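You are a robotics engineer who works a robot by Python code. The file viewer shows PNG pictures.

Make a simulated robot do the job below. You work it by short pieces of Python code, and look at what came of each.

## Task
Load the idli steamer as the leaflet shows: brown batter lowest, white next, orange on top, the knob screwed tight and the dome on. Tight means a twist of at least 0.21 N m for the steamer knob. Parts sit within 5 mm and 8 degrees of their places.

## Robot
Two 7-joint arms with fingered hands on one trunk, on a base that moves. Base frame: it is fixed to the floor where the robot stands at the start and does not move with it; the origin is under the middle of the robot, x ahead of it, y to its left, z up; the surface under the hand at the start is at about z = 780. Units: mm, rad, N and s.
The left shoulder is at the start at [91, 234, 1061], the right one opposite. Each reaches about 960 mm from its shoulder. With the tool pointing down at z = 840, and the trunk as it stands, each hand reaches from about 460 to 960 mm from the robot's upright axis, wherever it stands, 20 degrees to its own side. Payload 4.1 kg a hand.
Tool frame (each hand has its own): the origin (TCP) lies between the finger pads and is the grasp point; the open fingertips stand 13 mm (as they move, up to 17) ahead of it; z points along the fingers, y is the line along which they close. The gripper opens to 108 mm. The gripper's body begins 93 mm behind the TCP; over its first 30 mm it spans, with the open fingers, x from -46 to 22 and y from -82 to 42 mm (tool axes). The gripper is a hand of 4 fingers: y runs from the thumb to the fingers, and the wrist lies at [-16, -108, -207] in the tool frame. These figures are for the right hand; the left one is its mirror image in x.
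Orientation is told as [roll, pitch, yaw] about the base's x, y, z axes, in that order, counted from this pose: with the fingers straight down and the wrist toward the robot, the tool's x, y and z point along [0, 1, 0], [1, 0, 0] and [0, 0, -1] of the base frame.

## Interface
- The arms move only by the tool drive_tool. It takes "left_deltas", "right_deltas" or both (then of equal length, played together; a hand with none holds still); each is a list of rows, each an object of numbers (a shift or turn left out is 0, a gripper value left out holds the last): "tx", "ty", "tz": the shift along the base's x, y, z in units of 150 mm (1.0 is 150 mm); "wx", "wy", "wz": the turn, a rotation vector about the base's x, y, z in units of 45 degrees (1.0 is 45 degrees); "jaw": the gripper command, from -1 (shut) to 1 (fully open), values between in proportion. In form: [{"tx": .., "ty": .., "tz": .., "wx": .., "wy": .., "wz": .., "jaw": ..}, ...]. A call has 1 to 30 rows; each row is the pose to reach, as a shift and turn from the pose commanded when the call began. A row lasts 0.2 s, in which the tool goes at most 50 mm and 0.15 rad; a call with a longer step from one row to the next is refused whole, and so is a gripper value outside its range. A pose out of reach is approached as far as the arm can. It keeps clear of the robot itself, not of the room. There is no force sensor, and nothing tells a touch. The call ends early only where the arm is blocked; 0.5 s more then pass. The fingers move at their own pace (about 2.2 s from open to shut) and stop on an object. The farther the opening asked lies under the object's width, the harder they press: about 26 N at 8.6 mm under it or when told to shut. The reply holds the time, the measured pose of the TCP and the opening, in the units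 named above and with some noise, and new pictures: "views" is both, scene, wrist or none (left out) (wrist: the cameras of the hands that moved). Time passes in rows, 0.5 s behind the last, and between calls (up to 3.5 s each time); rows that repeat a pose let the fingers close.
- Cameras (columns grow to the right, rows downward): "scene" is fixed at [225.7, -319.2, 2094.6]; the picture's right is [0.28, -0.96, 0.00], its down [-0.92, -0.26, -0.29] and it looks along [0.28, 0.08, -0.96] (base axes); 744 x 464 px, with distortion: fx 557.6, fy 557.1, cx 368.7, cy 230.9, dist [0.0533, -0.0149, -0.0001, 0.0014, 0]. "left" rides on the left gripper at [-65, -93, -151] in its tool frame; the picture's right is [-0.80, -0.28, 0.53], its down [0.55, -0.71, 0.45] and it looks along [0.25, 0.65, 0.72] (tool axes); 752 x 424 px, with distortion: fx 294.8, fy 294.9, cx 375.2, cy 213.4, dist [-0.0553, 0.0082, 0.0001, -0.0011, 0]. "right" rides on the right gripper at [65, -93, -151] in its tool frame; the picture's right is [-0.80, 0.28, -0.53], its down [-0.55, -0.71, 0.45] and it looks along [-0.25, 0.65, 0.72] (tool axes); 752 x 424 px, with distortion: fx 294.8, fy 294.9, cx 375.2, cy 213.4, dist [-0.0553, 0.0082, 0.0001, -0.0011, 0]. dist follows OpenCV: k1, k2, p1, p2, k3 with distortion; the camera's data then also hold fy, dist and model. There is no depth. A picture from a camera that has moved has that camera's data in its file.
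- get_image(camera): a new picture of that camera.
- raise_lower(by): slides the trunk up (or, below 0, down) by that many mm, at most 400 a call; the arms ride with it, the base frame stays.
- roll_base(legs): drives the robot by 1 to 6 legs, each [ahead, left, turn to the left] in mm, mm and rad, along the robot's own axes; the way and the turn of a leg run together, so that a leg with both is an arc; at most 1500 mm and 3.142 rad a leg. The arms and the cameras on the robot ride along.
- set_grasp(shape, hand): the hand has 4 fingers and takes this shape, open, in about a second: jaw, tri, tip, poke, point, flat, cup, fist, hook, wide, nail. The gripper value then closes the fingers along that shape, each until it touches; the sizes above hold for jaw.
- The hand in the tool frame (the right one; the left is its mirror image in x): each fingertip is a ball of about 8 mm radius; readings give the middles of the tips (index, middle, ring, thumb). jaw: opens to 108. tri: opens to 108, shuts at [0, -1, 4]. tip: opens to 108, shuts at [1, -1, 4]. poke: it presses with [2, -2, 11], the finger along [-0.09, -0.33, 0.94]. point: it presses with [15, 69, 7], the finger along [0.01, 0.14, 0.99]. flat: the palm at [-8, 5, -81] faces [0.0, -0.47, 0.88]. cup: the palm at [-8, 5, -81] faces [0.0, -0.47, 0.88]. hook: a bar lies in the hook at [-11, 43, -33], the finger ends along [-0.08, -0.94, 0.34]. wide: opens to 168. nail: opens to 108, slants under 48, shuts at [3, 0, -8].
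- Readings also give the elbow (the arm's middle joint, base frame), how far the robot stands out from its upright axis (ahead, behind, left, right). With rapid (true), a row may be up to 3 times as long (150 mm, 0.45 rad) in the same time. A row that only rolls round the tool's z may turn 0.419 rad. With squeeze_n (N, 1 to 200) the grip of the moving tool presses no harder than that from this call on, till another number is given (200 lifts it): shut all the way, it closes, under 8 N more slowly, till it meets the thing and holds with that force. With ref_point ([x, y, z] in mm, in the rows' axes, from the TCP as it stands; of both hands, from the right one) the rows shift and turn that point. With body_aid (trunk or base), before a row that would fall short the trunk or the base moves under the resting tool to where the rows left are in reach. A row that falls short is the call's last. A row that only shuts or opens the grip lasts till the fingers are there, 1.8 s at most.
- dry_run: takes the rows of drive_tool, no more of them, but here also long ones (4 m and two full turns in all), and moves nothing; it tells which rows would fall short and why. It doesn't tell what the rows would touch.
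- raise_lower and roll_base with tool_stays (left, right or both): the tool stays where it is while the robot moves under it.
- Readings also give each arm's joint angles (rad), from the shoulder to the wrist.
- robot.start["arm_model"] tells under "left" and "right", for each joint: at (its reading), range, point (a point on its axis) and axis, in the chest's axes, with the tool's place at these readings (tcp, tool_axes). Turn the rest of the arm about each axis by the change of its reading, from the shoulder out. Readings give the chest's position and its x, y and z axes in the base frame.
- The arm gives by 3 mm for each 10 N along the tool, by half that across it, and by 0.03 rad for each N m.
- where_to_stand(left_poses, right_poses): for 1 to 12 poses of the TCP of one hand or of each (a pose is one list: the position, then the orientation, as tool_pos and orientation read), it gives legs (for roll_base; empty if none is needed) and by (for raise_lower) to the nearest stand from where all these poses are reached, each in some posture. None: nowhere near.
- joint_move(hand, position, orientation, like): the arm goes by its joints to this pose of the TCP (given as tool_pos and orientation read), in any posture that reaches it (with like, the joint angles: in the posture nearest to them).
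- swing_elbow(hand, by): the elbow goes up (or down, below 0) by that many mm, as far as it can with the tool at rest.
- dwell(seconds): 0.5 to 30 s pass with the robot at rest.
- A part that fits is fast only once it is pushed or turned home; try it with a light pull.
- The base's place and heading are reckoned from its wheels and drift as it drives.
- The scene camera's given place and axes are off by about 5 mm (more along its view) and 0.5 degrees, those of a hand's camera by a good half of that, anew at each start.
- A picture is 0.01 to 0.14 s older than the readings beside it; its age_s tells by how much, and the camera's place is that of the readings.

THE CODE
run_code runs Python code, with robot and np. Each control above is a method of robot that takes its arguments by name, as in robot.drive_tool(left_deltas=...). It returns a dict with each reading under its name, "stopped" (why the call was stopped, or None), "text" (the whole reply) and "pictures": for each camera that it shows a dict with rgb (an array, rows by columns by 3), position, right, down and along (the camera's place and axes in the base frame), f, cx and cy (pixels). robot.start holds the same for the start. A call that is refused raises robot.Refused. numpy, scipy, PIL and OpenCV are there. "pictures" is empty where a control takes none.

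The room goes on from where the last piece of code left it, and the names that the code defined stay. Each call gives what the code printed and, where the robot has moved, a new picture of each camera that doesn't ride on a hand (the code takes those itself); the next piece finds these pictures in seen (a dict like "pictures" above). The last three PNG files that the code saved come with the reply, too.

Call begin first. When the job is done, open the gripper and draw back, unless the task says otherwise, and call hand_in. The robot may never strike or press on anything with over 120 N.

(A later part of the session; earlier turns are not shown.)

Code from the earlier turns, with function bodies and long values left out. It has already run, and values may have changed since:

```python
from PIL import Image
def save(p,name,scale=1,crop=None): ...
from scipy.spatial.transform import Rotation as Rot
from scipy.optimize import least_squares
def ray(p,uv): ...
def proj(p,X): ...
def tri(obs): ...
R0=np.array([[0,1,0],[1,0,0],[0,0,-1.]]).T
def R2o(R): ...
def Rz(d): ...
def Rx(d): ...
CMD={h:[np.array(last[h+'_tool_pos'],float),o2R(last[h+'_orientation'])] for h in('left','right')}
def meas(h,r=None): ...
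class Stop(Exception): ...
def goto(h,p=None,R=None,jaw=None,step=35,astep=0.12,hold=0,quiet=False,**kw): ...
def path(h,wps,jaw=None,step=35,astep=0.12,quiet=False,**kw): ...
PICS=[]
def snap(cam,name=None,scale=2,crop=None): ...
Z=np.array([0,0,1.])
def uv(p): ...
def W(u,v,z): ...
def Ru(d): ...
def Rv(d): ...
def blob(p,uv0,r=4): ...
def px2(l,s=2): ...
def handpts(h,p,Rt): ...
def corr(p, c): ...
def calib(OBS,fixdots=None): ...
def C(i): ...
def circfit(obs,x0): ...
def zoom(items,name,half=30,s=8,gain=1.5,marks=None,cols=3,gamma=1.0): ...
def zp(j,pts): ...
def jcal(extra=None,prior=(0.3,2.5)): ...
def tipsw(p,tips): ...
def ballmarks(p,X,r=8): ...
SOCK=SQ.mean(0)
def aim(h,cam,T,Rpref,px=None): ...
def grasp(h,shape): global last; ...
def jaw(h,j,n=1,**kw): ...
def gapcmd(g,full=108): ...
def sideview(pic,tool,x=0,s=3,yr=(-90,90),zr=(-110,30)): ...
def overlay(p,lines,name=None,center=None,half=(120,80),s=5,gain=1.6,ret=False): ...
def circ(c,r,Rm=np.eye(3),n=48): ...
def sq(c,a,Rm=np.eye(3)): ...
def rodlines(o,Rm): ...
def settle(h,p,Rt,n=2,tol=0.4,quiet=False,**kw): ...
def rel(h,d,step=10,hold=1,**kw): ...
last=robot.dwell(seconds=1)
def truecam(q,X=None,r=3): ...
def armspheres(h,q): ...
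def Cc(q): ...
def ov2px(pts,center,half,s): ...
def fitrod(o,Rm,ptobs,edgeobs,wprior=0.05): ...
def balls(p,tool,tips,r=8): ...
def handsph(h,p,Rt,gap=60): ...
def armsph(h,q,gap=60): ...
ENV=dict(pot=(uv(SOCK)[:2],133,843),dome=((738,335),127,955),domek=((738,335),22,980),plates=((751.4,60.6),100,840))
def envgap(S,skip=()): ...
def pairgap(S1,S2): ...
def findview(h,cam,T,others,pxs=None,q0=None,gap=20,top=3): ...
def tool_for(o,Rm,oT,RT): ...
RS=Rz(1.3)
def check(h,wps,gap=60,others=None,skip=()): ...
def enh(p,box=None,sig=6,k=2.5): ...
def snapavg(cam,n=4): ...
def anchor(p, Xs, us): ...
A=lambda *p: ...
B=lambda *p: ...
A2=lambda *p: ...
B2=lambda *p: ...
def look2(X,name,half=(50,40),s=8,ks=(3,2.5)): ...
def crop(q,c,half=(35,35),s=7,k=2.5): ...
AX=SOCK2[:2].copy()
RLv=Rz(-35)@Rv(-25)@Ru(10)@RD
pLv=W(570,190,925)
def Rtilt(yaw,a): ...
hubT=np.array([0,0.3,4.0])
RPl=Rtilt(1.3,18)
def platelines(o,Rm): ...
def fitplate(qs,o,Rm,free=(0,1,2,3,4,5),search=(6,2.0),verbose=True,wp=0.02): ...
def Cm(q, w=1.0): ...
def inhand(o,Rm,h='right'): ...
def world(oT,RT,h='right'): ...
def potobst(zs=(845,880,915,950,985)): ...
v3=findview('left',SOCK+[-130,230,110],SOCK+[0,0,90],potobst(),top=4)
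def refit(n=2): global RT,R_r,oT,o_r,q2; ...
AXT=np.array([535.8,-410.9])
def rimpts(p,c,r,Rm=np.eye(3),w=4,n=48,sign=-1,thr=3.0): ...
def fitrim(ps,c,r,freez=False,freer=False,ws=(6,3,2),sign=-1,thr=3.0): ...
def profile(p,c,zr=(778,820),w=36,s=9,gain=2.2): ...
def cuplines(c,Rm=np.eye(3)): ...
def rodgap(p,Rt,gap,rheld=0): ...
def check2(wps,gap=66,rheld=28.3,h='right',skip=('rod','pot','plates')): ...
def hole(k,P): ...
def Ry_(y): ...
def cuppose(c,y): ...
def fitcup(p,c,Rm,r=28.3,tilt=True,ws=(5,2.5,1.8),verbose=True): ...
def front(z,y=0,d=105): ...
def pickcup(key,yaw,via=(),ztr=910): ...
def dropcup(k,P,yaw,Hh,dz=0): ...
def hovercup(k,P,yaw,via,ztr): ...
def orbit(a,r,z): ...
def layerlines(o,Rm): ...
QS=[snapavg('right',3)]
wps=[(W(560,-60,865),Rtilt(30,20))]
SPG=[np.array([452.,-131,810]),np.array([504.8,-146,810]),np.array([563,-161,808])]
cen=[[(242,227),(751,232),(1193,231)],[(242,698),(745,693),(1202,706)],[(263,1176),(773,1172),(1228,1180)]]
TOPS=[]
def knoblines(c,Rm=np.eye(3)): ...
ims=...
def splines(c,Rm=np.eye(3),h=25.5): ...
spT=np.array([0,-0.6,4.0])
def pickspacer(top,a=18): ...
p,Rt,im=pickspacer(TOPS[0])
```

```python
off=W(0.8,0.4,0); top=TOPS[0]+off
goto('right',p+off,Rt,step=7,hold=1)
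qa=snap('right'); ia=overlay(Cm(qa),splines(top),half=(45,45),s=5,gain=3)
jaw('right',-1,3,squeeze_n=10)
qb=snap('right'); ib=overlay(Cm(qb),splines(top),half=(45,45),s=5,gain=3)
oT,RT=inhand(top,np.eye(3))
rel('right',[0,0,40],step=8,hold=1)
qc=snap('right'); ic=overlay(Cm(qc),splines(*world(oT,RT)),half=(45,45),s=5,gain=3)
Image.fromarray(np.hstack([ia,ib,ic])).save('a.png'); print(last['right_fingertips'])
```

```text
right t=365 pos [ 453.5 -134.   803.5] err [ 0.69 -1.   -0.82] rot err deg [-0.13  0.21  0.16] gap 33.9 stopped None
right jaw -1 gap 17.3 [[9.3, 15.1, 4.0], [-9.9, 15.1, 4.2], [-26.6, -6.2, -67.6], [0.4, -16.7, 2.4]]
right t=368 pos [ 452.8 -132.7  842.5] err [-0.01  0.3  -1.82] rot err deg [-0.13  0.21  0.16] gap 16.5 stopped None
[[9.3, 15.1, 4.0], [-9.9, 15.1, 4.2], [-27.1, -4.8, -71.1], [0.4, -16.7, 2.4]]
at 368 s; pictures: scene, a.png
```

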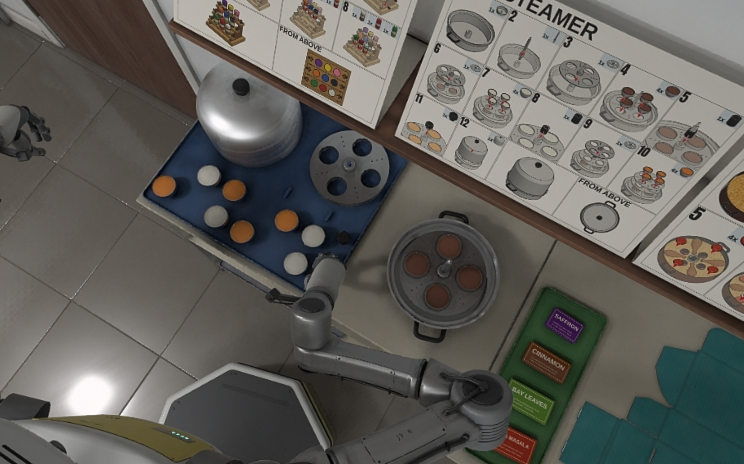

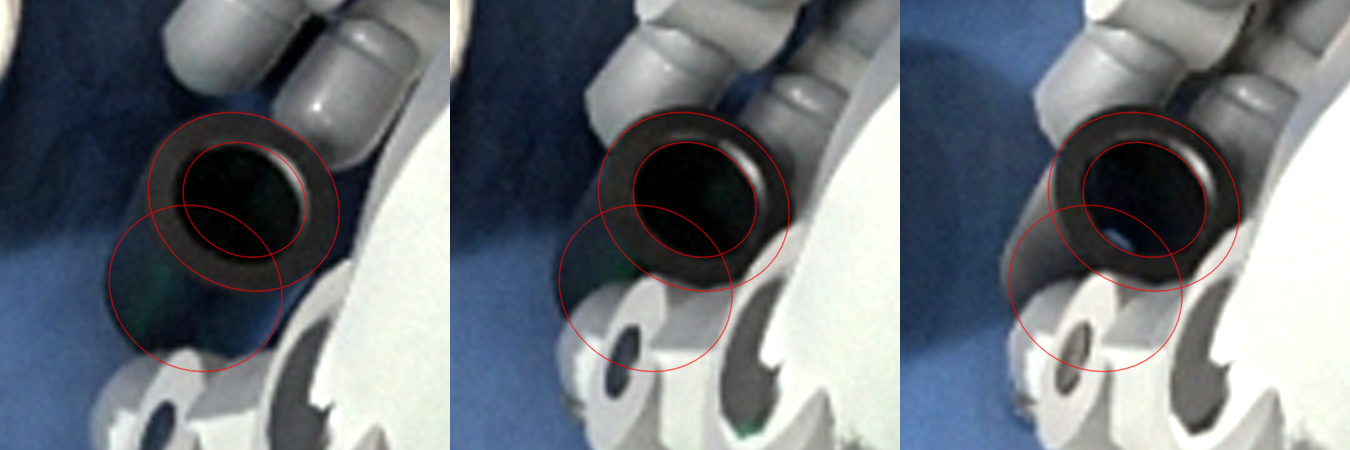

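```python
RPs=Rtilt(-5,18); RSp=Rz(10)
p1,R1_=tool_for(np.r_[AXT,961+25.5+8],RSp,oT,RT)
wps=[(W(520,-60,930),CMD['right'][1]),(W(590,-170,1000),R1_),(p1+[0,0,8],R1_),(p1,R1_)]
if check2(wps,24,0): path('right',wps+[wps[-1]],step=28)
def potobst(zs=(845,880,915,950,985)):
    O=[]
    for z in zs:
        O+=[(np.r_[AX+80*np.array([np.cos(t),np.sin(t)]),z],22) for t in np.linspace(0,6.28,16)]
        O+=handsph('right',np.r_[AX,z+15],RPl,30)+handsph('right',np.r_[AX,z+15],RPs,30)
    return O
ENV['plates']=((751.4,60.6),100,832)
CMDl=CMD['left']; CMD['left']=[CMDl[0],v3[0][6]]
v4=findview('left',np.r_[AXT+[-110,230],975],np.r_[AXT,945],potobst(),q0=v3[0][7],top=4)
CMD['left']=CMDl
```

```text
rod 17 shelf 101 dome 288 arm-env 157 other 471 | every row is in reach
right t=373 pos [ 536.3 -411.4  988.8] err [ 0.01  0.78 -0.5 ] rot err deg [ 0.04 -0.12 -0.1 ] gap 15.7 stopped None
gap 46 margin 0.61 turn 45 (620, 220) [ 612.77 -141.99 1054.61] [  69.88  -52.84 -112.51] [ 1.2   0.21 -1.4   1.33 -1.39 -0.6   1.95]
gap 47 margin 0.32 turn 29 (620, 220) [ 640.83 -101.49  943.33] [-35.75 -50.08 -13.01] [ 0.61 -0.08 -0.85  1.25 -0.99 -0.3   1.77]
gap 39 margin 0.52 turn 20 (620, 220) [ 642.31 -106.68  985.25] [ -7.43 -62.74 -39.26] [ 0.9   0.12 -1.16  1.26 -1.22 -0.48  2.13]
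gap 49 margin 0.62 turn 63 (620, 220) [ 585.3  -167.84 1073.68] [  85.88  -36.45 -126.27] [ 1.3   0.22 -1.48  1.37 -1.45 -0.6   1.76]
at 373 s; pictures: scene
```

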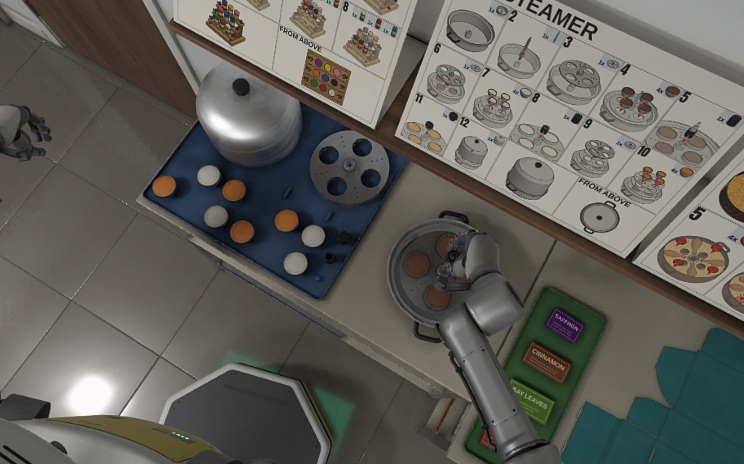

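```python
PVW,RVW=v4[2][5],v4[2][6]
LPARK=(W(400,600,1000),Rz(20)@R0)
wpsL=[(W(470,330,1010),Rz(-10)@Rv(-20)@R0),(W(560,30,1000),RVW),(PVW,RVW)]
g=check('left',wpsL,20,potobst())
if min(g)>15: path('left',wpsL+[wpsL[-1]])
def two(lines,X,name='a.png',half=(45,45),s=8,gains=(2.2,1.5)):
    qs=[snapavg('right',2),snapavg('left',2)]
    Image.fromarray(np.hstack([overlay(Cm(q,0.7),lines,half=half,s=s,gain=g,center=proj(Cm(q,0.7),X)) for q,g in zip(qs,gains)])).save(name); return qs
RODO=np.r_[AXT,961-175.5]
q2,q3=two(splines(*world(oT,RT))+rodlines(RODO,RS),np.r_[AXT,970])
```

```text
env gap 60 box1, other arm 39 | every row is in reach
left t=379 pos [ 596.5 -263.1  985.7] err [ 0.44 -1.07  0.45] rot err deg [0.13 0.12 0.05] gap 15.4 stopped None
at 379 s; pictures: scene, a.png
```

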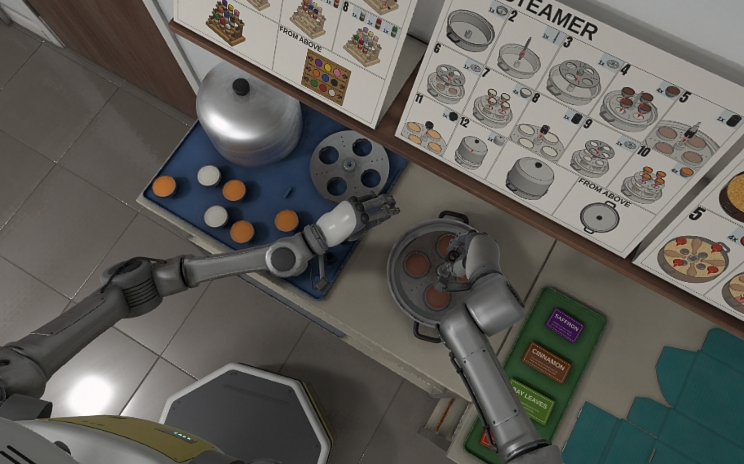

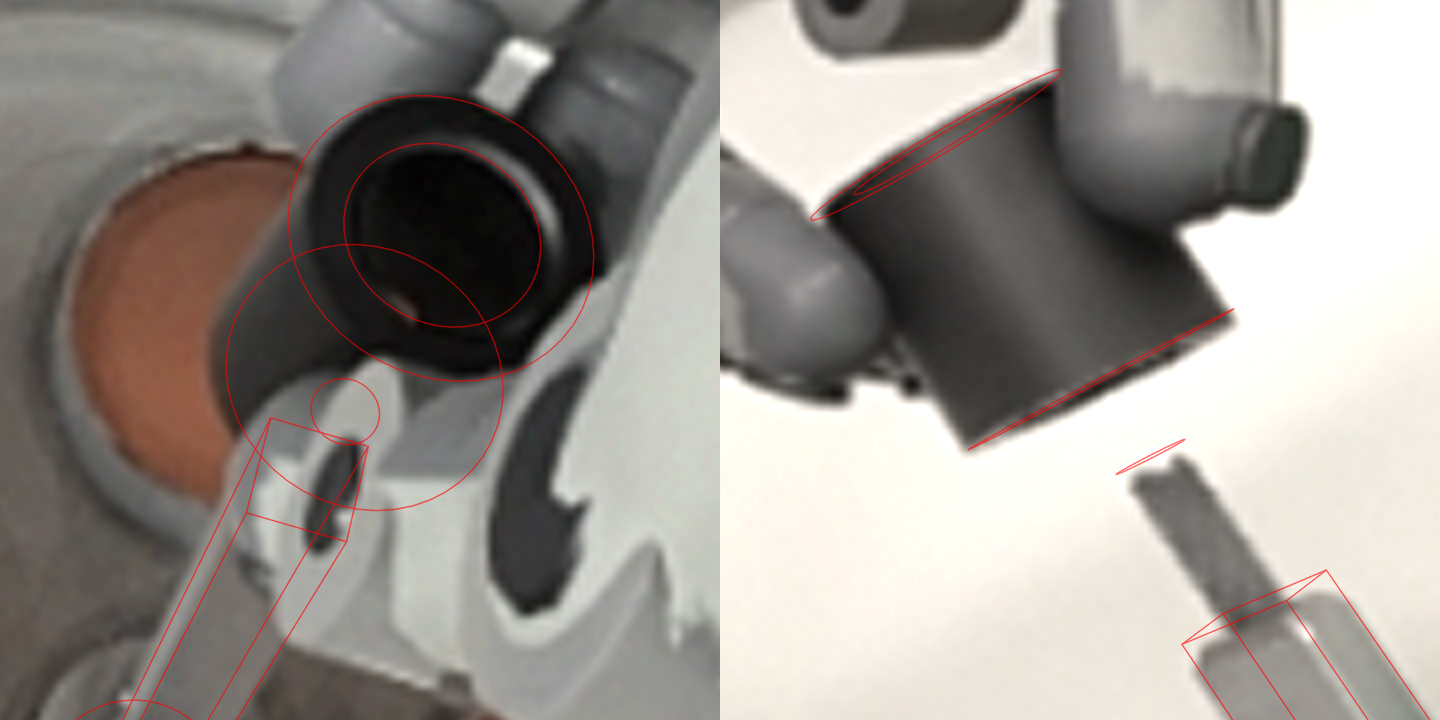

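```python
def fitcyl(c,Rm,sil,cir,pts=(),wp=0.03):
    # sil: (pic,r,px) on the outline; cir: (pic,depth under top,r,px) on a circle; pts: (pic,depth,px) on the axis
    def pose(x): return c+x[:3],Rot.from_rotvec([x[3]/25,x[4]/25,0]).as_matrix()@Rm
    def f(x):
        cc,RR=pose(x); ax=RR[:,2]; r=[]
        for p,rad,u in sil:
            d=ray(p,u)[0]; n=np.cross(d,ax); n/=np.linalg.norm(n); r.append(abs((p['position']-cc)@n)-rad)
        for p,dep,rad,u in cir:
            P=circ(cc-ax*dep,rad,RR,720)-p['position']; d=ray(p,u)[0]; r.append(np.linalg.norm(P-np.outer(P@d,d),axis=1).min())
        for p,dep,u in pts:
            P=cc-ax*dep-p['position']; d=ray(p,u)[0]; r+=list(P-d*(P@d))
        return np.r_[r,x*wp]
    s=least_squares(f,np.zeros(5),diff_step=None,x_scale=1.0,method='trf',jac=lambda x: np.array([(f(x+e)-f(x-e))/0.2 for e in np.eye(5)*0.1]).T)
    cc,RR=pose(s.x); print('res',s.fun[:-5].round(1)); print('top',cc,'tilt deg',np.degrees(RR[:2,2])); return cc,RR
X=np.r_[AXT,970]; pr,pl=Cm(q2,1.0),Cm(q3,0.7)
A=lambda *p: ov2px(p,proj(Cm(q2,0.7),X),(45,45),8); B=lambda *p: ov2px(np.array(p)-[720,0],proj(Cm(q3,0.7),X),(45,45),8)
pl=anchor(pl,[np.r_[AXT,961]],B((1157,467)))
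sil=[(pr,11.8,u) for u in A((300,183),(228,300))]+[(pl,11.8,u) for u in B((828,215),(960,440),(1180,235),(1232,312))]
pts=[(pr,0,A((457,233))[0]),(pl,25.5,B((1102,386))[0])]
cir=[(pr,25.5,11.8,u) for u in A((210,355),(232,430))]
c,Rm=fitcyl(*world(oT,RT),sil,cir,pts); print('bottom',c-Rm[:,2]*25.5-np.r_[AXT,961])
```

```text
anchor [ 0.01 -1.09] 0.0
res [ 0.3 -0.  -0.7 -0.1 -0.2 -0.2  0.2  0.2 -0.5 -0.1 -0.3  0.2  0.1  0.3]
top [ 535.28 -411.46  995.22] tilt deg [ 0.38 -5.23]
bottom [-0.69  1.77  8.82]
at 379 s; pictures: none, as the robot has not moved
```

```python
oT,RT=inhand(c,Rm)
def upright(oT,RT,top):
    a=CMD['right'][1]@RT[:,2]; ax=np.cross(a,Z); ang=np.arcsin(np.linalg.norm(ax))
    Rt=(Rot.from_rotvec(ax/np.linalg.norm(ax)*ang).as_matrix() if ang>1e-6 else np.eye(3))@CMD['right'][1]
    return np.array(top)-Rt@oT,Rt
goto('right',*upright(oT,RT,np.r_[AXT,992]),step=4,quiet=True)
goto('right',*upright(oT,RT,np.r_[AXT,974]),step=4,hold=1); print(np.degrees(R2o(CMD['right'][1])))
q2,q3=two(splines(*world(oT,RT))+rodlines(RODO,RS),np.r_[AXT,955])
```

```text
right t=382 pos [ 537.4 -412.3  967.9] err [ 0.56 -0.14 -0.29] rot err deg [ 0.08  0.03 -0.02] gap 15.6 stopped None
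[12.81 -0.84 -4.96]
at 382 s; pictures: scene, a.png
```

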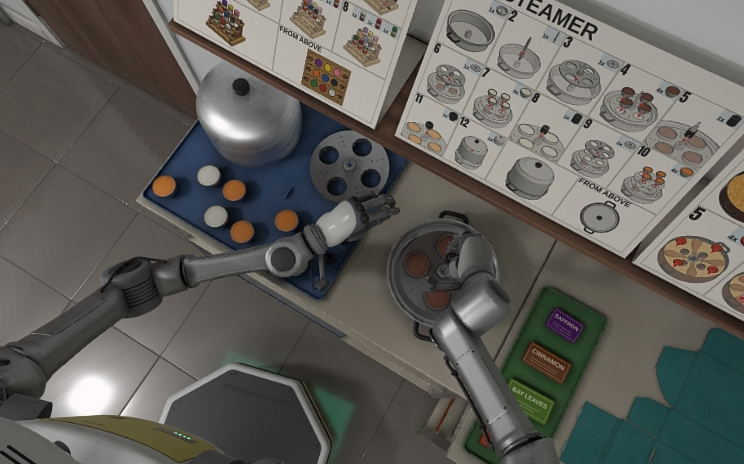

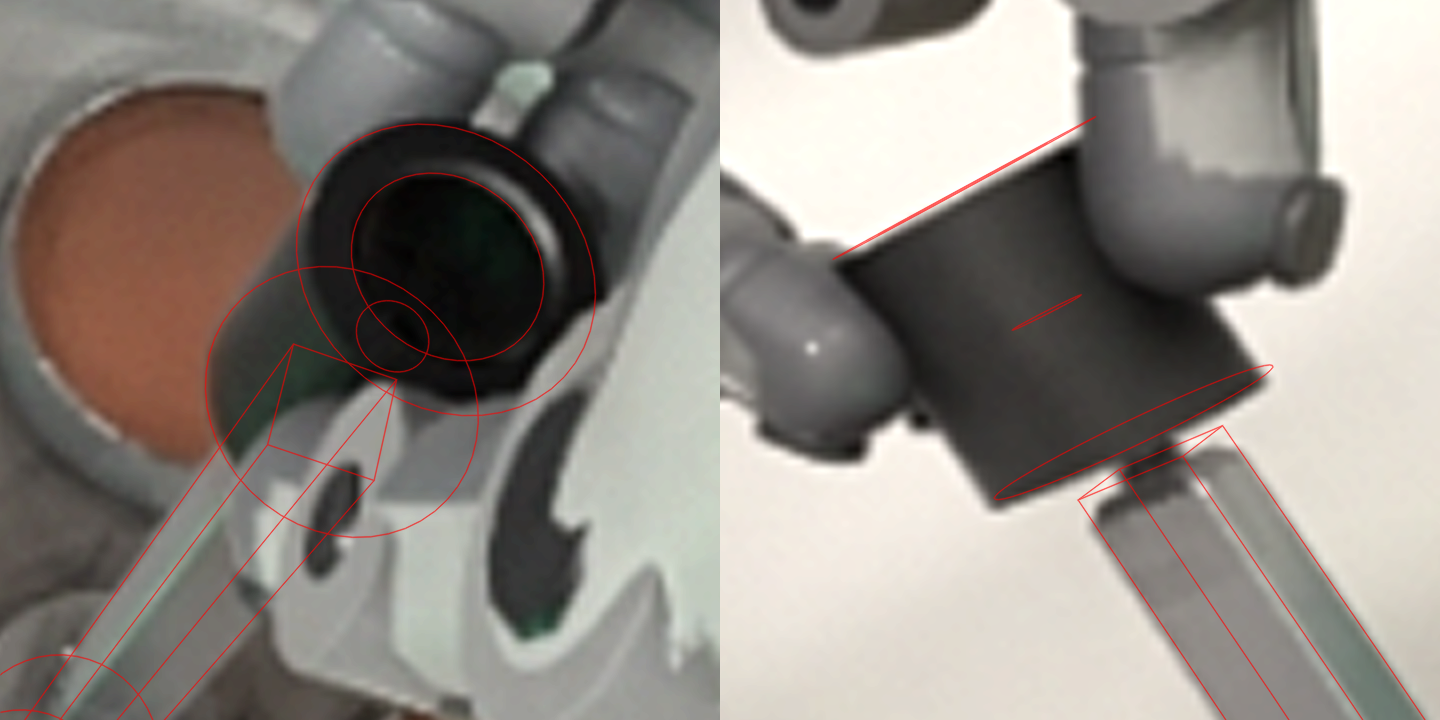

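```python
rel('right',[-0.3,-0.3,-24],step=3,hold=1)
qa=snap('right'); ia=overlay(Cm(qa),splines(*world(oT,RT)),half=(45,45),s=5,gain=2.2)
Rt=Rx(3)@CMD['right'][1]; padw=np.r_[AXT,0]
cpad=CMD['right'][0]+CMD['right'][1]@spT
goto('right',cpad+[0,0,-55]-Rt@spT,Rt,step=6,hold=1)
qb=snap('right'); ib=overlay(Cm(qb),splines(np.r_[AXT,895]),half=(90,90),s=2.5,gain=2.2)
qc=snap('left'); ic=overlay(Cm(qc),splines(np.r_[AXT,895]),half=(90,90),s=2.5,gain=1.5,center=proj(Cm(qc),np.r_[AXT,915]))
Image.fromarray(np.hstack([ia,ib,ic])).save('a.png')
```

```text
right t=384 pos [ 537.5 -412.   943.1] err [ 0.96  0.46 -1.09] rot err deg [ 0.08  0.03 -0.02] gap 16.5 stopped None
right t=387 pos [ 535.9 -413.3  888.9] err [-0.64 -0.64 -0.23] rot err deg [ 0.07 -0.    0.07] gap 16.1 stopped None
at 387 s; pictures: scene, a.png
```

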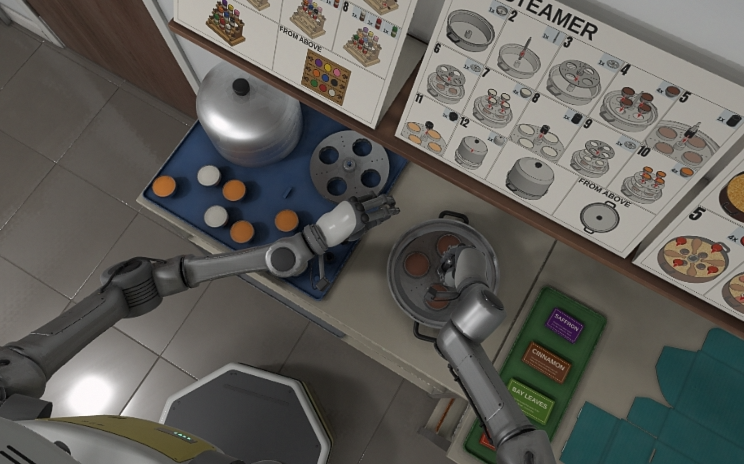

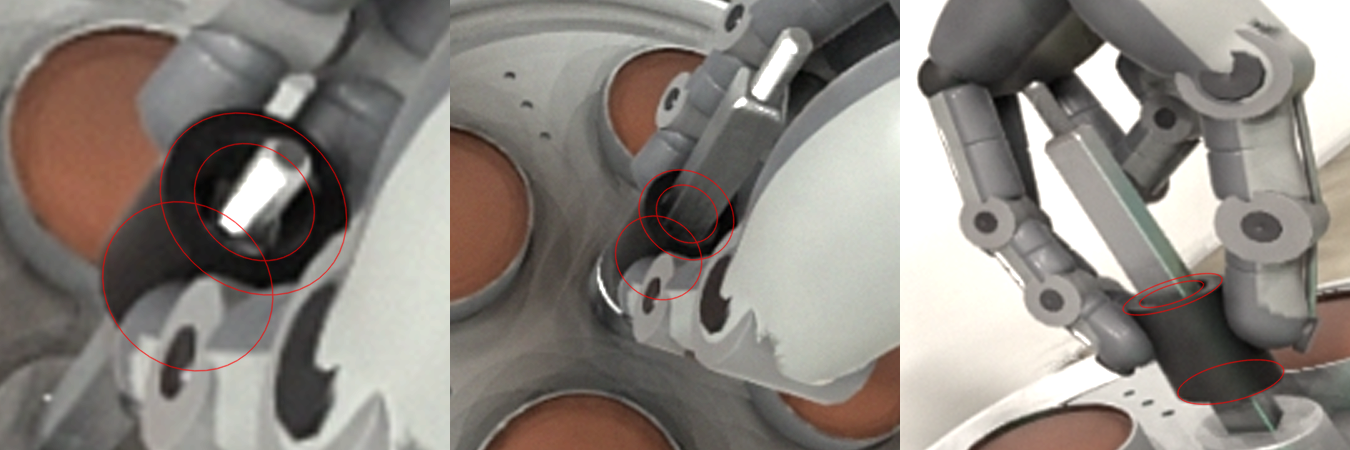

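```python
rel('right',[0,0,-10.5],step=3,hold=1)
jaw('right',gapcmd(42),2)
rel('right',[0,-5,14],step=8,quiet=True,hold=0); rel('right',[0,-45,30],step=15,hold=2)
q2,q3=two(splines(np.r_[AXT,884.8]),np.r_[AXT,875],s=7)
```

```text
right t=389 pos [ 536.8 -412.4  876.9] err [ 0.26  0.26 -1.73] rot err deg [ 0.07 -0.    0.07] gap 16.9 stopped None
right jaw -0.22 gap 41.1 [[10.0, 28.1, 4.6], [-9.7, 28.7, 3.6], [-26.9, -8.0, -60.0], [-2.7, -29.2, 3.0]]
right t=393 pos [ 536.6 -463.5  923.1] err [ 0.06 -0.84  0.47] rot err deg [0.19 0.1  0.07] gap 41.2 stopped None
at 393 s; pictures: scene, a.png
```

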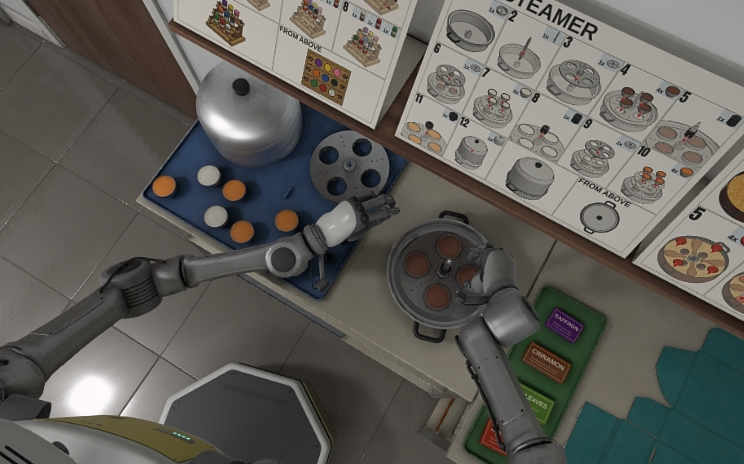

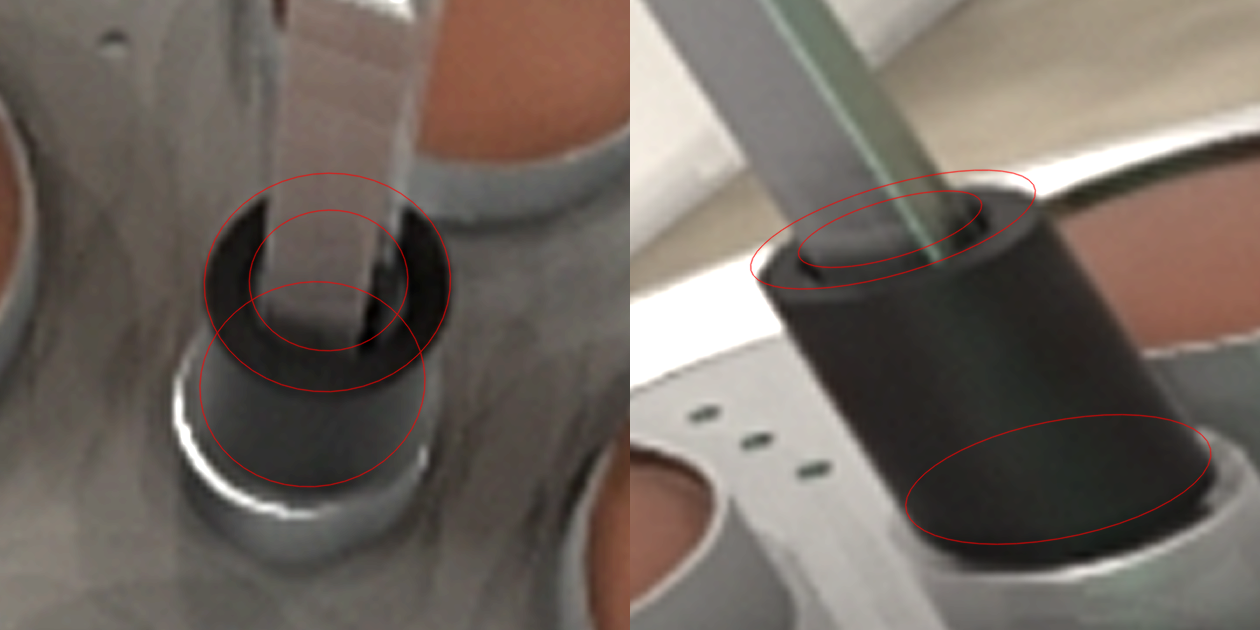

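```python
wps=[(W(560,30,1000),RVW),(W(540,170,960),RLv),(pLv+W(-15,15,0),RLv)]
g=check('left',wps,20); 
if min(g)>15: path('left',wps+[wps[-1]])
RPk=Rtilt(-15,0); ZPL=803.6
pk=np.array([742.7,-126.4,ZPL+10])-RPk@hubT
wps=[(np.r_[AXT+[0,-60],995],Rtilt(-5,10)),(W(610,-120,1000),RPk),(pk+W(-70,-10,90),RPk),(pk+[0,0,40],RPk)]
if check2(wps+[(pk,RPk)],50,0): path('right',wps+[wps[-1]]*2,jaw=gapcmd(46))
q2=snapavg('right',2); q3=snapavg('left',2)
o_r,R_r=fitplate([Cm(q2,0.7)],np.array([742.7,-126.4,ZPL]),Rz(-15)); fitplate([Cm(q3,0.7)],o_r,R_r)
ln=platelines(o_r,R_r)[1:4]+[sq(o_r+[0,0,26],8,R_r)]
Image.fromarray(np.hstack([overlay(Cm(q,0.7),ln,half=(40,40),s=8,gain=1.4) for q in (q2,q3)])).save('a.png')
```

```text
env gap 56 dome, other arm 198 | every row is in reach
left t=396 pos [588.2  59.3 925.2] err [-0.24 -2.26  0.2 ] rot err deg [-0.19 -0.19 -0.02] gap 15.4 stopped None
rod 26 shelf 76 dome 74 arm-env 117 other 61 | every row is in reach
right t=401 pos [ 743.4 -126.1  858.2] err [0.99 0.22 0.6 ] rot err deg [ 0.1  -0.09 -0.13] gap 45.0 stopped None
plate [ 742.21 -126.57  804.28] [ -0.33  -0.46 -14.94] n 9 rms 0.08
plate [ 742.62 -126.75  803.56] [  0.19  -0.32 -14.9 ] n 9 rms 0.08
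at 401 s; pictures: scene, a.png
```

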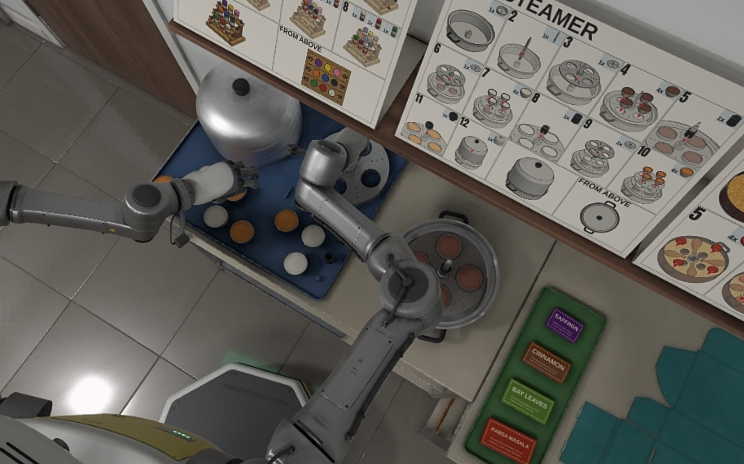

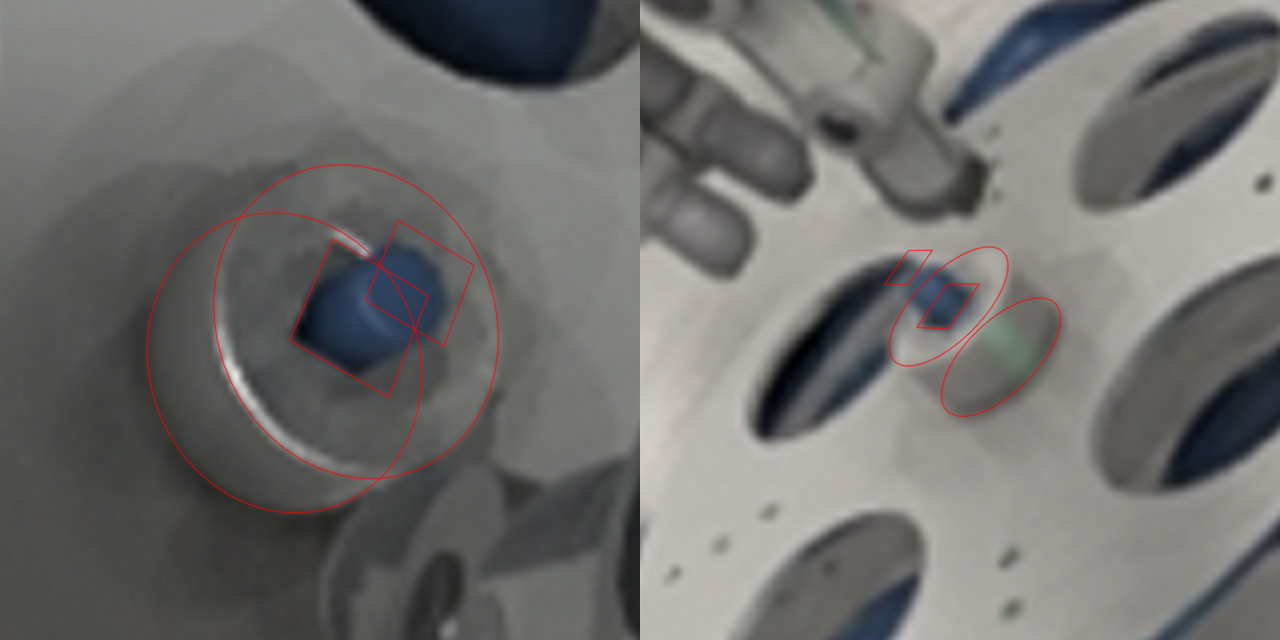

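```python
pk=np.array([742.4,-126.6,804+9.8])-RPk@hubT
goto('right',pk,RPk,step=6,hold=2)
jaw('right',-1,3,squeeze_n=18)
oT,RT=inhand(np.array([742.4,-126.6,804]),Rz(-15)); refit()
rel('right',[0,0,10],step=3,hold=1); refit()
rel('right',[0,0,28],step=5,hold=1); refit()
q3=snap('left'); save(q3,'a.png',4,(330,120,580,310))
```

```text
right t=403 pos [ 743.  -124.7  818.9] err [0.89 1.82 1.1 ] rot err deg [ 0.07 -0.2  -0.13] gap 45.0 stopped None
right jaw -1 gap 27.3 [[10.2, 16.2, 4.4], [-9.9, 18.7, 5.0], [-26.9, -8.0, -60.0], [-2.0, -28.6, 3.1]]
plate [ 740.4  -125.46  805.02] [ -0.75  -0.43 -14.82] n 9 rms 0.20
   in hand [ 0.59 -1.93 12.78] gap 27.3
right t=406 pos [ 742.5 -127.6  825.3] err [ 0.39 -1.08 -2.5 ] rot err deg [ 0.03 -0.13 -0.18] gap 19.9 stopped None
plate [ 741.15 -125.12  814.15] [ -0.86  -0.37 -14.41] n 9 rms 0.10
   in hand [ 1.1  -1.29 13.65] gap 19.9
right t=408 pos [ 742.6 -125.8  855.1] err [ 0.49  0.72 -0.7 ] rot err deg [ 0.14 -0.16 -0.07] gap 20.0 stopped None
plate [ 740.27 -125.32  842.78] [ -1.1   -0.14 -15.27] n 6 rms 0.14
   in hand [ 0.68 -2.08 13.02] gap 20.0
at 408 s; pictures: scene, a.png
```

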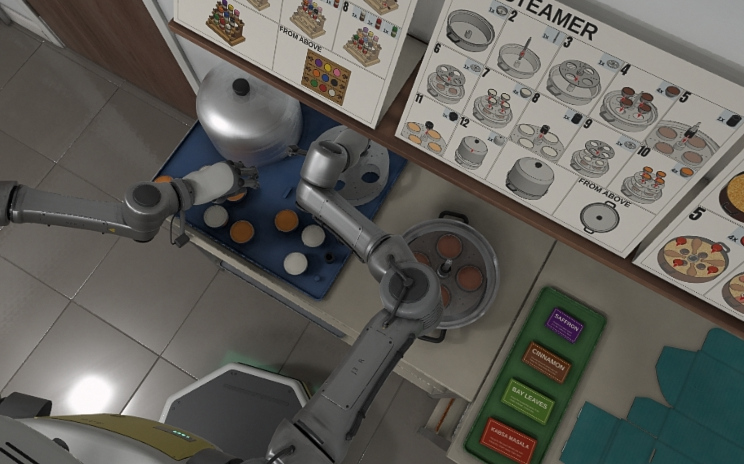

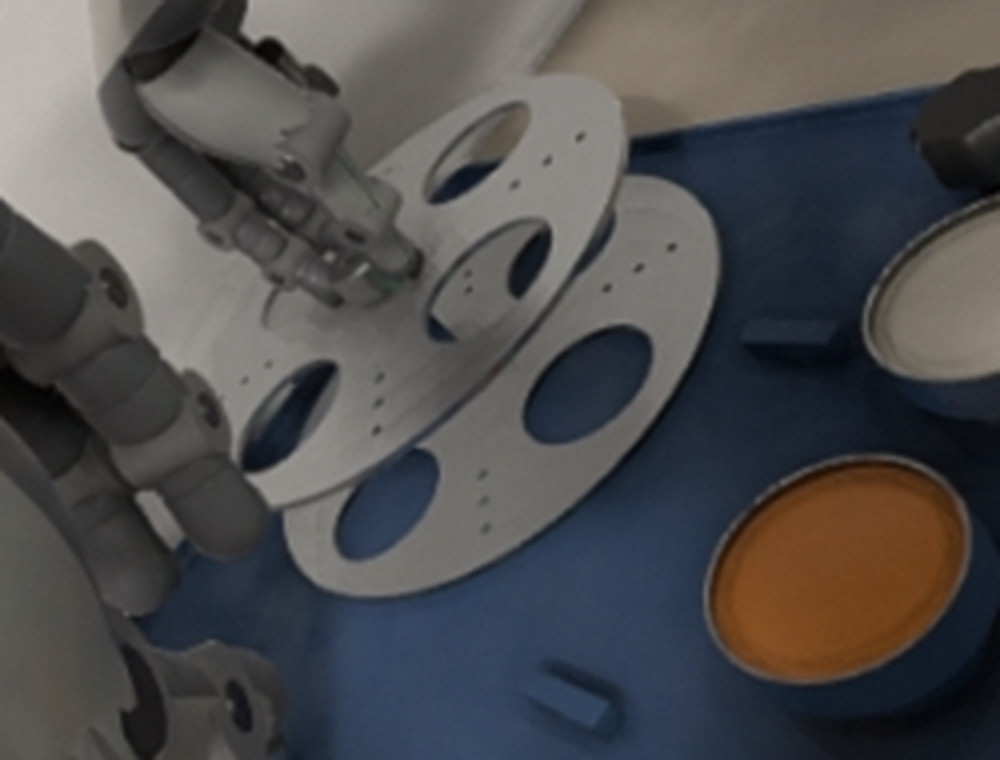

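```python
pA,RA=tool_for(np.r_[AXT,978],RS,oT,RT)
wps=[(CMD['right'][0]+W(-15,-20,15),RPk),(W(690,-10,900),RPk),(W(620,-70,990),RPk),(pA,RA)]
if check2(wps,30,0): path('right',wps+[wps[-1]]*2,step=22)
refit()
goto('right',*tool_for(np.r_[AXT,968],RS,oT,RT),step=6,hold=1); refit()
overlay(Cm(q2),platelines(o_r,R_r)+rodlines(RODO,RS),'a.png',half=(150,120),s=3,gain=1.5,center=(330,290));
```

```text
rod 18 shelf 75 dome 87 arm-env 131 other 89 | every row is in reach
right t=414 pos [ 537.2 -412.4  990.4] err [-0.74 -0.62 -0.6 ] rot err deg [-0.07  0.09 -0.14] gap 20.2 stopped None
plate [ 535.42 -410.37  978.59] [0.92 1.9  0.72] n 8 rms 0.34
   in hand [ 1.23 -2.45 12.44] gap 20.2
right t=415 pos [ 537.3 -411.5  978.9] err [-0.62  0.59 -1.6 ] rot err deg [0.02 0.03 0.17] gap 20.2 stopped None
plate [ 535.73 -410.85  968.06] [-0.03 -0.01  1.29] n 8 rms 0.33
   in hand [ 1.28 -2.52 12.37] gap 20.2
at 415 s; pictures: scene, a.png
```

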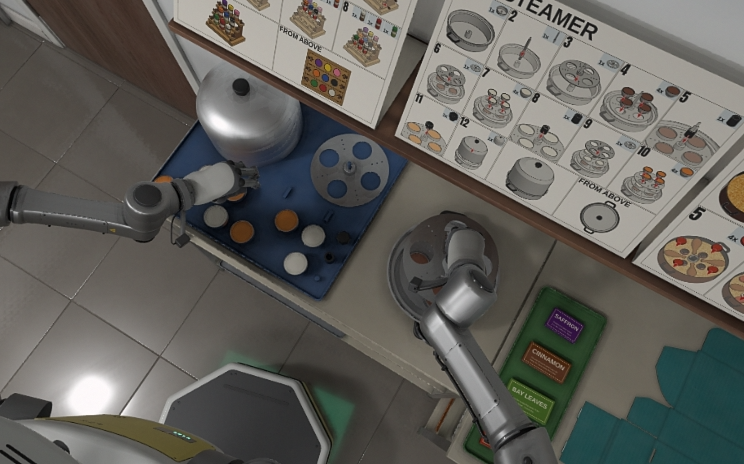

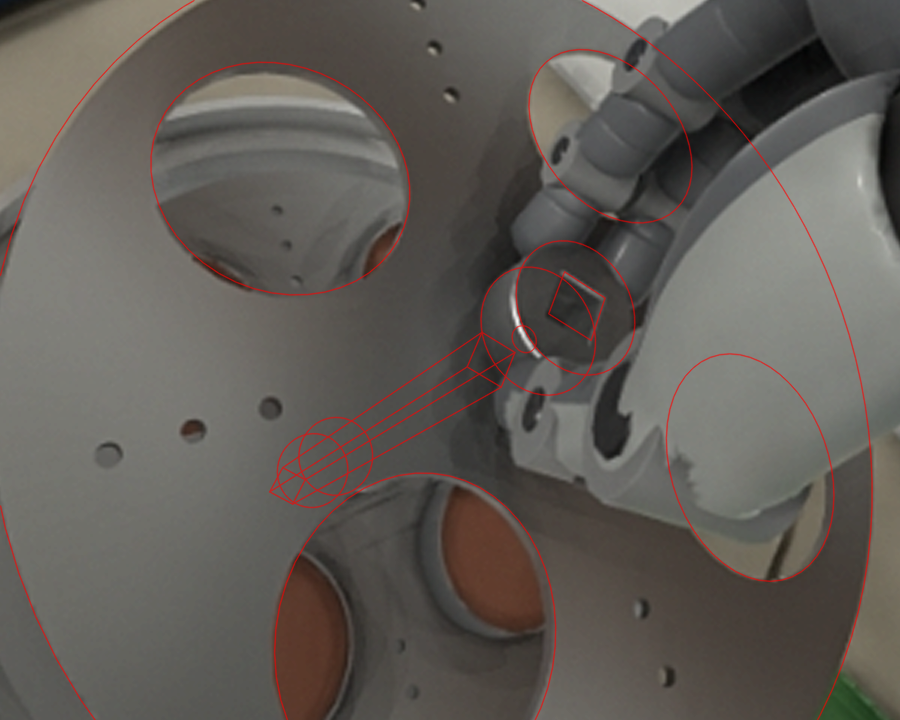

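```python
ims=[]; RTool=CMD['right'][1]; oT0=oT.copy()
for z in (953,938,925):
    goto('right',np.r_[AXT,z]-RTool@oT0,RTool,step=4,hold=1); refit(1)
    ims.append(crop(q2,(378,280),k=1.5,s=6))
    if abs(oT[2]-oT0[2])>3 or meas('right')[0][2]-CMD['right'][0][2]>2.5: print('resistance'); break
Image.fromarray(np.hstack(ims)).save('a.png')
```

```text
right t=417 pos [ 538.7 -412.2  964.4] err [ 0.71 -0.07 -1.04] rot err deg [0.02 0.03 0.17] gap 20.2 stopped None
plate [ 535.77 -410.96  952.9 ] [0.24 0.23 1.32] n 8 rms 0.18
   in hand [ 1.23 -2.55 12.47] gap 20.2
right t=418 pos [ 538.7 -412.7  950.1] err [ 0.71 -0.57 -0.34] rot err deg [0.02 0.03 0.17] gap 20.2 stopped None
plate [ 535.67 -410.95  938.03] [0.47 0.41 1.32] n 8 rms 0.14
   in hand [ 1.24 -2.64 12.34] gap 20.2
right t=420 pos [ 537.4 -410.3  937. ] err [-0.59  1.83 -0.44] rot err deg [0.02 0.03 0.17] gap 20.2 stopped None
plate [ 535.65 -410.93  924.93] [0.26 0.18 1.25] n 8 rms 0.08
   in hand [ 1.26 -2.66 12.44] gap 20.2
at 420 s; pictures: scene, a.png
```

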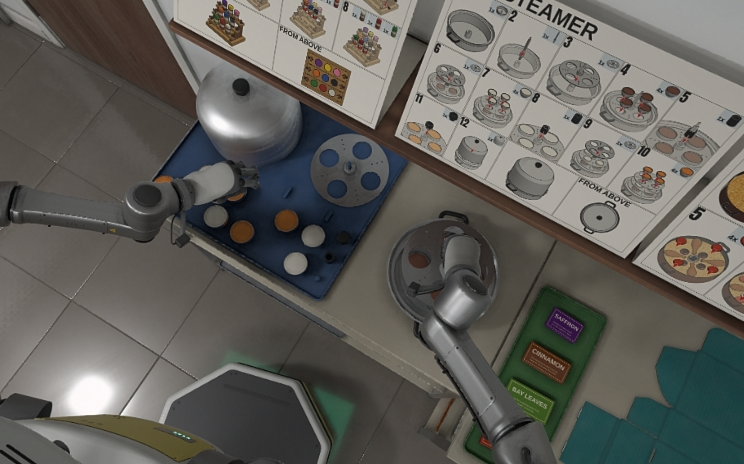

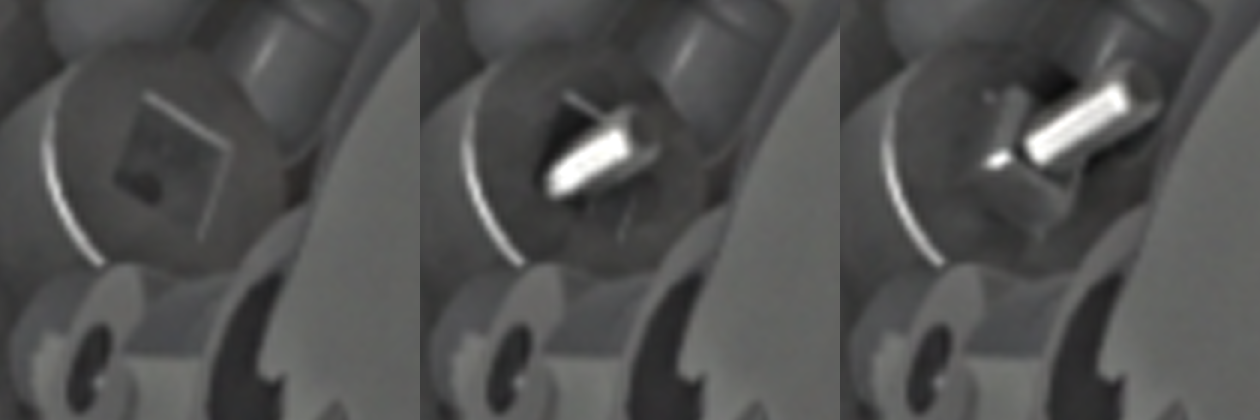

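```python
for z,st in ((893,6),(888,2.5),(885.5,1.5)):
    goto('right',np.r_[AXT,z]-RTool@oT0,RTool,step=st,hold=1); q2=snap('right'); o,Rm=fitplate([Cm(q2,0)],np.r_[AXT,max(z,888)],RS)
```

```text
right t=422 pos [ 537.8 -411.2  905.2] err [-0.19  0.93 -0.24] rot err deg [0.02 0.03 0.17] gap 20.2 stopped None
plate [ 534.83 -410.93  890.98] [-0.74 -0.87  1.53] n 8 rms 0.14
right t=423 pos [ 537.6 -411.5  900.7] err [-0.39  0.63  0.26] rot err deg [0.02 0.03 0.17] gap 20.0 stopped None
plate [ 535.9  -410.75  887.13] [-0.33 -0.42  1.03] n 8 rms 0.19
right t=424 pos [ 538.1 -412.1  899.3] err [0.11 0.03 1.36] rot err deg [0.02 0.03 0.17] gap 20.9 stopped None
plate [ 535.2  -411.44  886.6 ] [-0.25 -0.13  0.63] n 8 rms 0.16
at 424 s; pictures: scene
```

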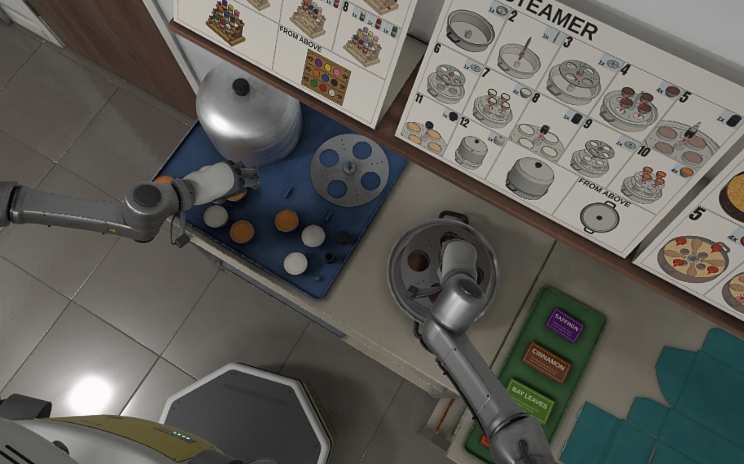

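```python
rel('right',[0,0,2],quiet=True,hold=0)
jaw('right',gapcmd(48),2)
rel('right',[0,0,14],step=7,quiet=True,hold=0); rel('right',[0,30,25],step=15,quiet=True,hold=0); rel('right',[0,60,20],step=20,hold=2)
q2=snapavg('right',2); save(q2,'a.png',2)
wps=[(W(470,330,1000),Rz(-10)@Rv(-20)@R0),LPARK]
g=check('left',wps,20)
if min(g)>15: path('left',wps)
o,Rm=fitplate([Cm(q2,0.7)],np.r_[AXT,887.5],RS)
```

```text
right jaw -0.11 gap 49.3 [[9.2, 32.1, 3.6], [-9.9, 31.7, 3.8], [-27.3, -6.9, -60.2], [-3.3, -33.3, 2.8]]
right t=430 pos [ 537.8 -322.4  960. ] err [-0.19 -0.27  1.06] rot err deg [-0.1   0.03  0.17] gap 48.1 stopped None
env gap 56 dome, other arm 333 | every row is in reach
left t=434 pos [534.3 481.4 998.9] err [-1.51 -1.21 -1.1 ] rot err deg [ 0.07 -0.03 -0.  ] gap 15.4 stopped None
plate [ 533.46 -408.76  889.29] [2.28 2.1  0.08] n 6 rms 0.08
at 434 s; pictures: scene, a.png
```

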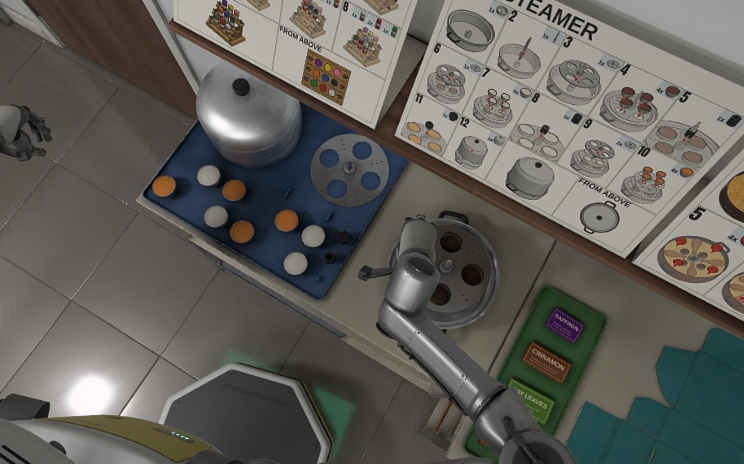

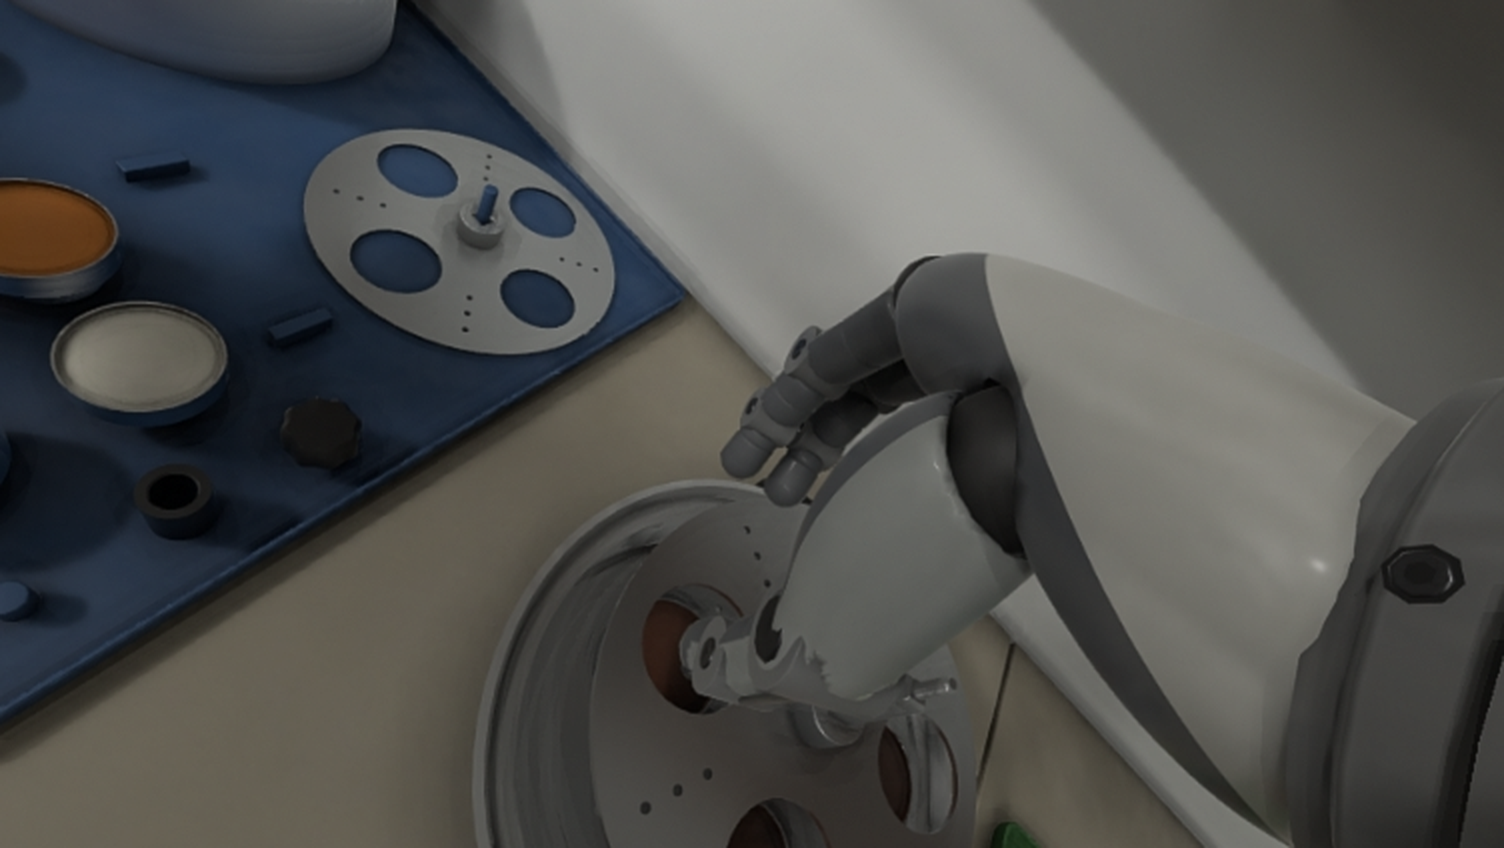

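```python
PL2=np.r_[535.7,-410.9,887.3]; ENV['pot']=(uv(SOCK)[:2],133,903)
i1=pickcup((0,0),30,via=[(W(520,-60,930),Ry_(10))])
i2,Hh=hovercup(3,PL2,-10,[(W(500,-60,948),Ry_(10)),(front(948,60),Ry_(0)),(front(948,-65),Ry_(-10))],948)
Image.fromarray(np.hstack([i1,i2])).save('a.png')
```

```text
rod 66 shelf 142 dome 199 arm-env 124 other 433 | every row is in reach
seen [-0.06 -0.04  0.  ] 36
right jaw -1 gap 48.2 [[8.9, 32.2, 3.4], [-10.1, 30.8, 3.7], [-27.1, -7.0, -65.5], [-3.3, -34.0, 3.0]]
rod 26 shelf 102 dome 204 arm-env 120 other 425 | every row is in reach
plate [ 536.03 -409.98  887.3 ] [-0.01 -0.57  1.11] n 12 rms 0.31
[1.478, 1.658, -2.053, 2.04, 0.658, -0.581, 1.47] [147.9, -571.9, 1302.5] 47.8
hole [ 537.21 -470.96  887.32] [0.13 0.92 0.02]
at 449 s; pictures: scene, a.png
```

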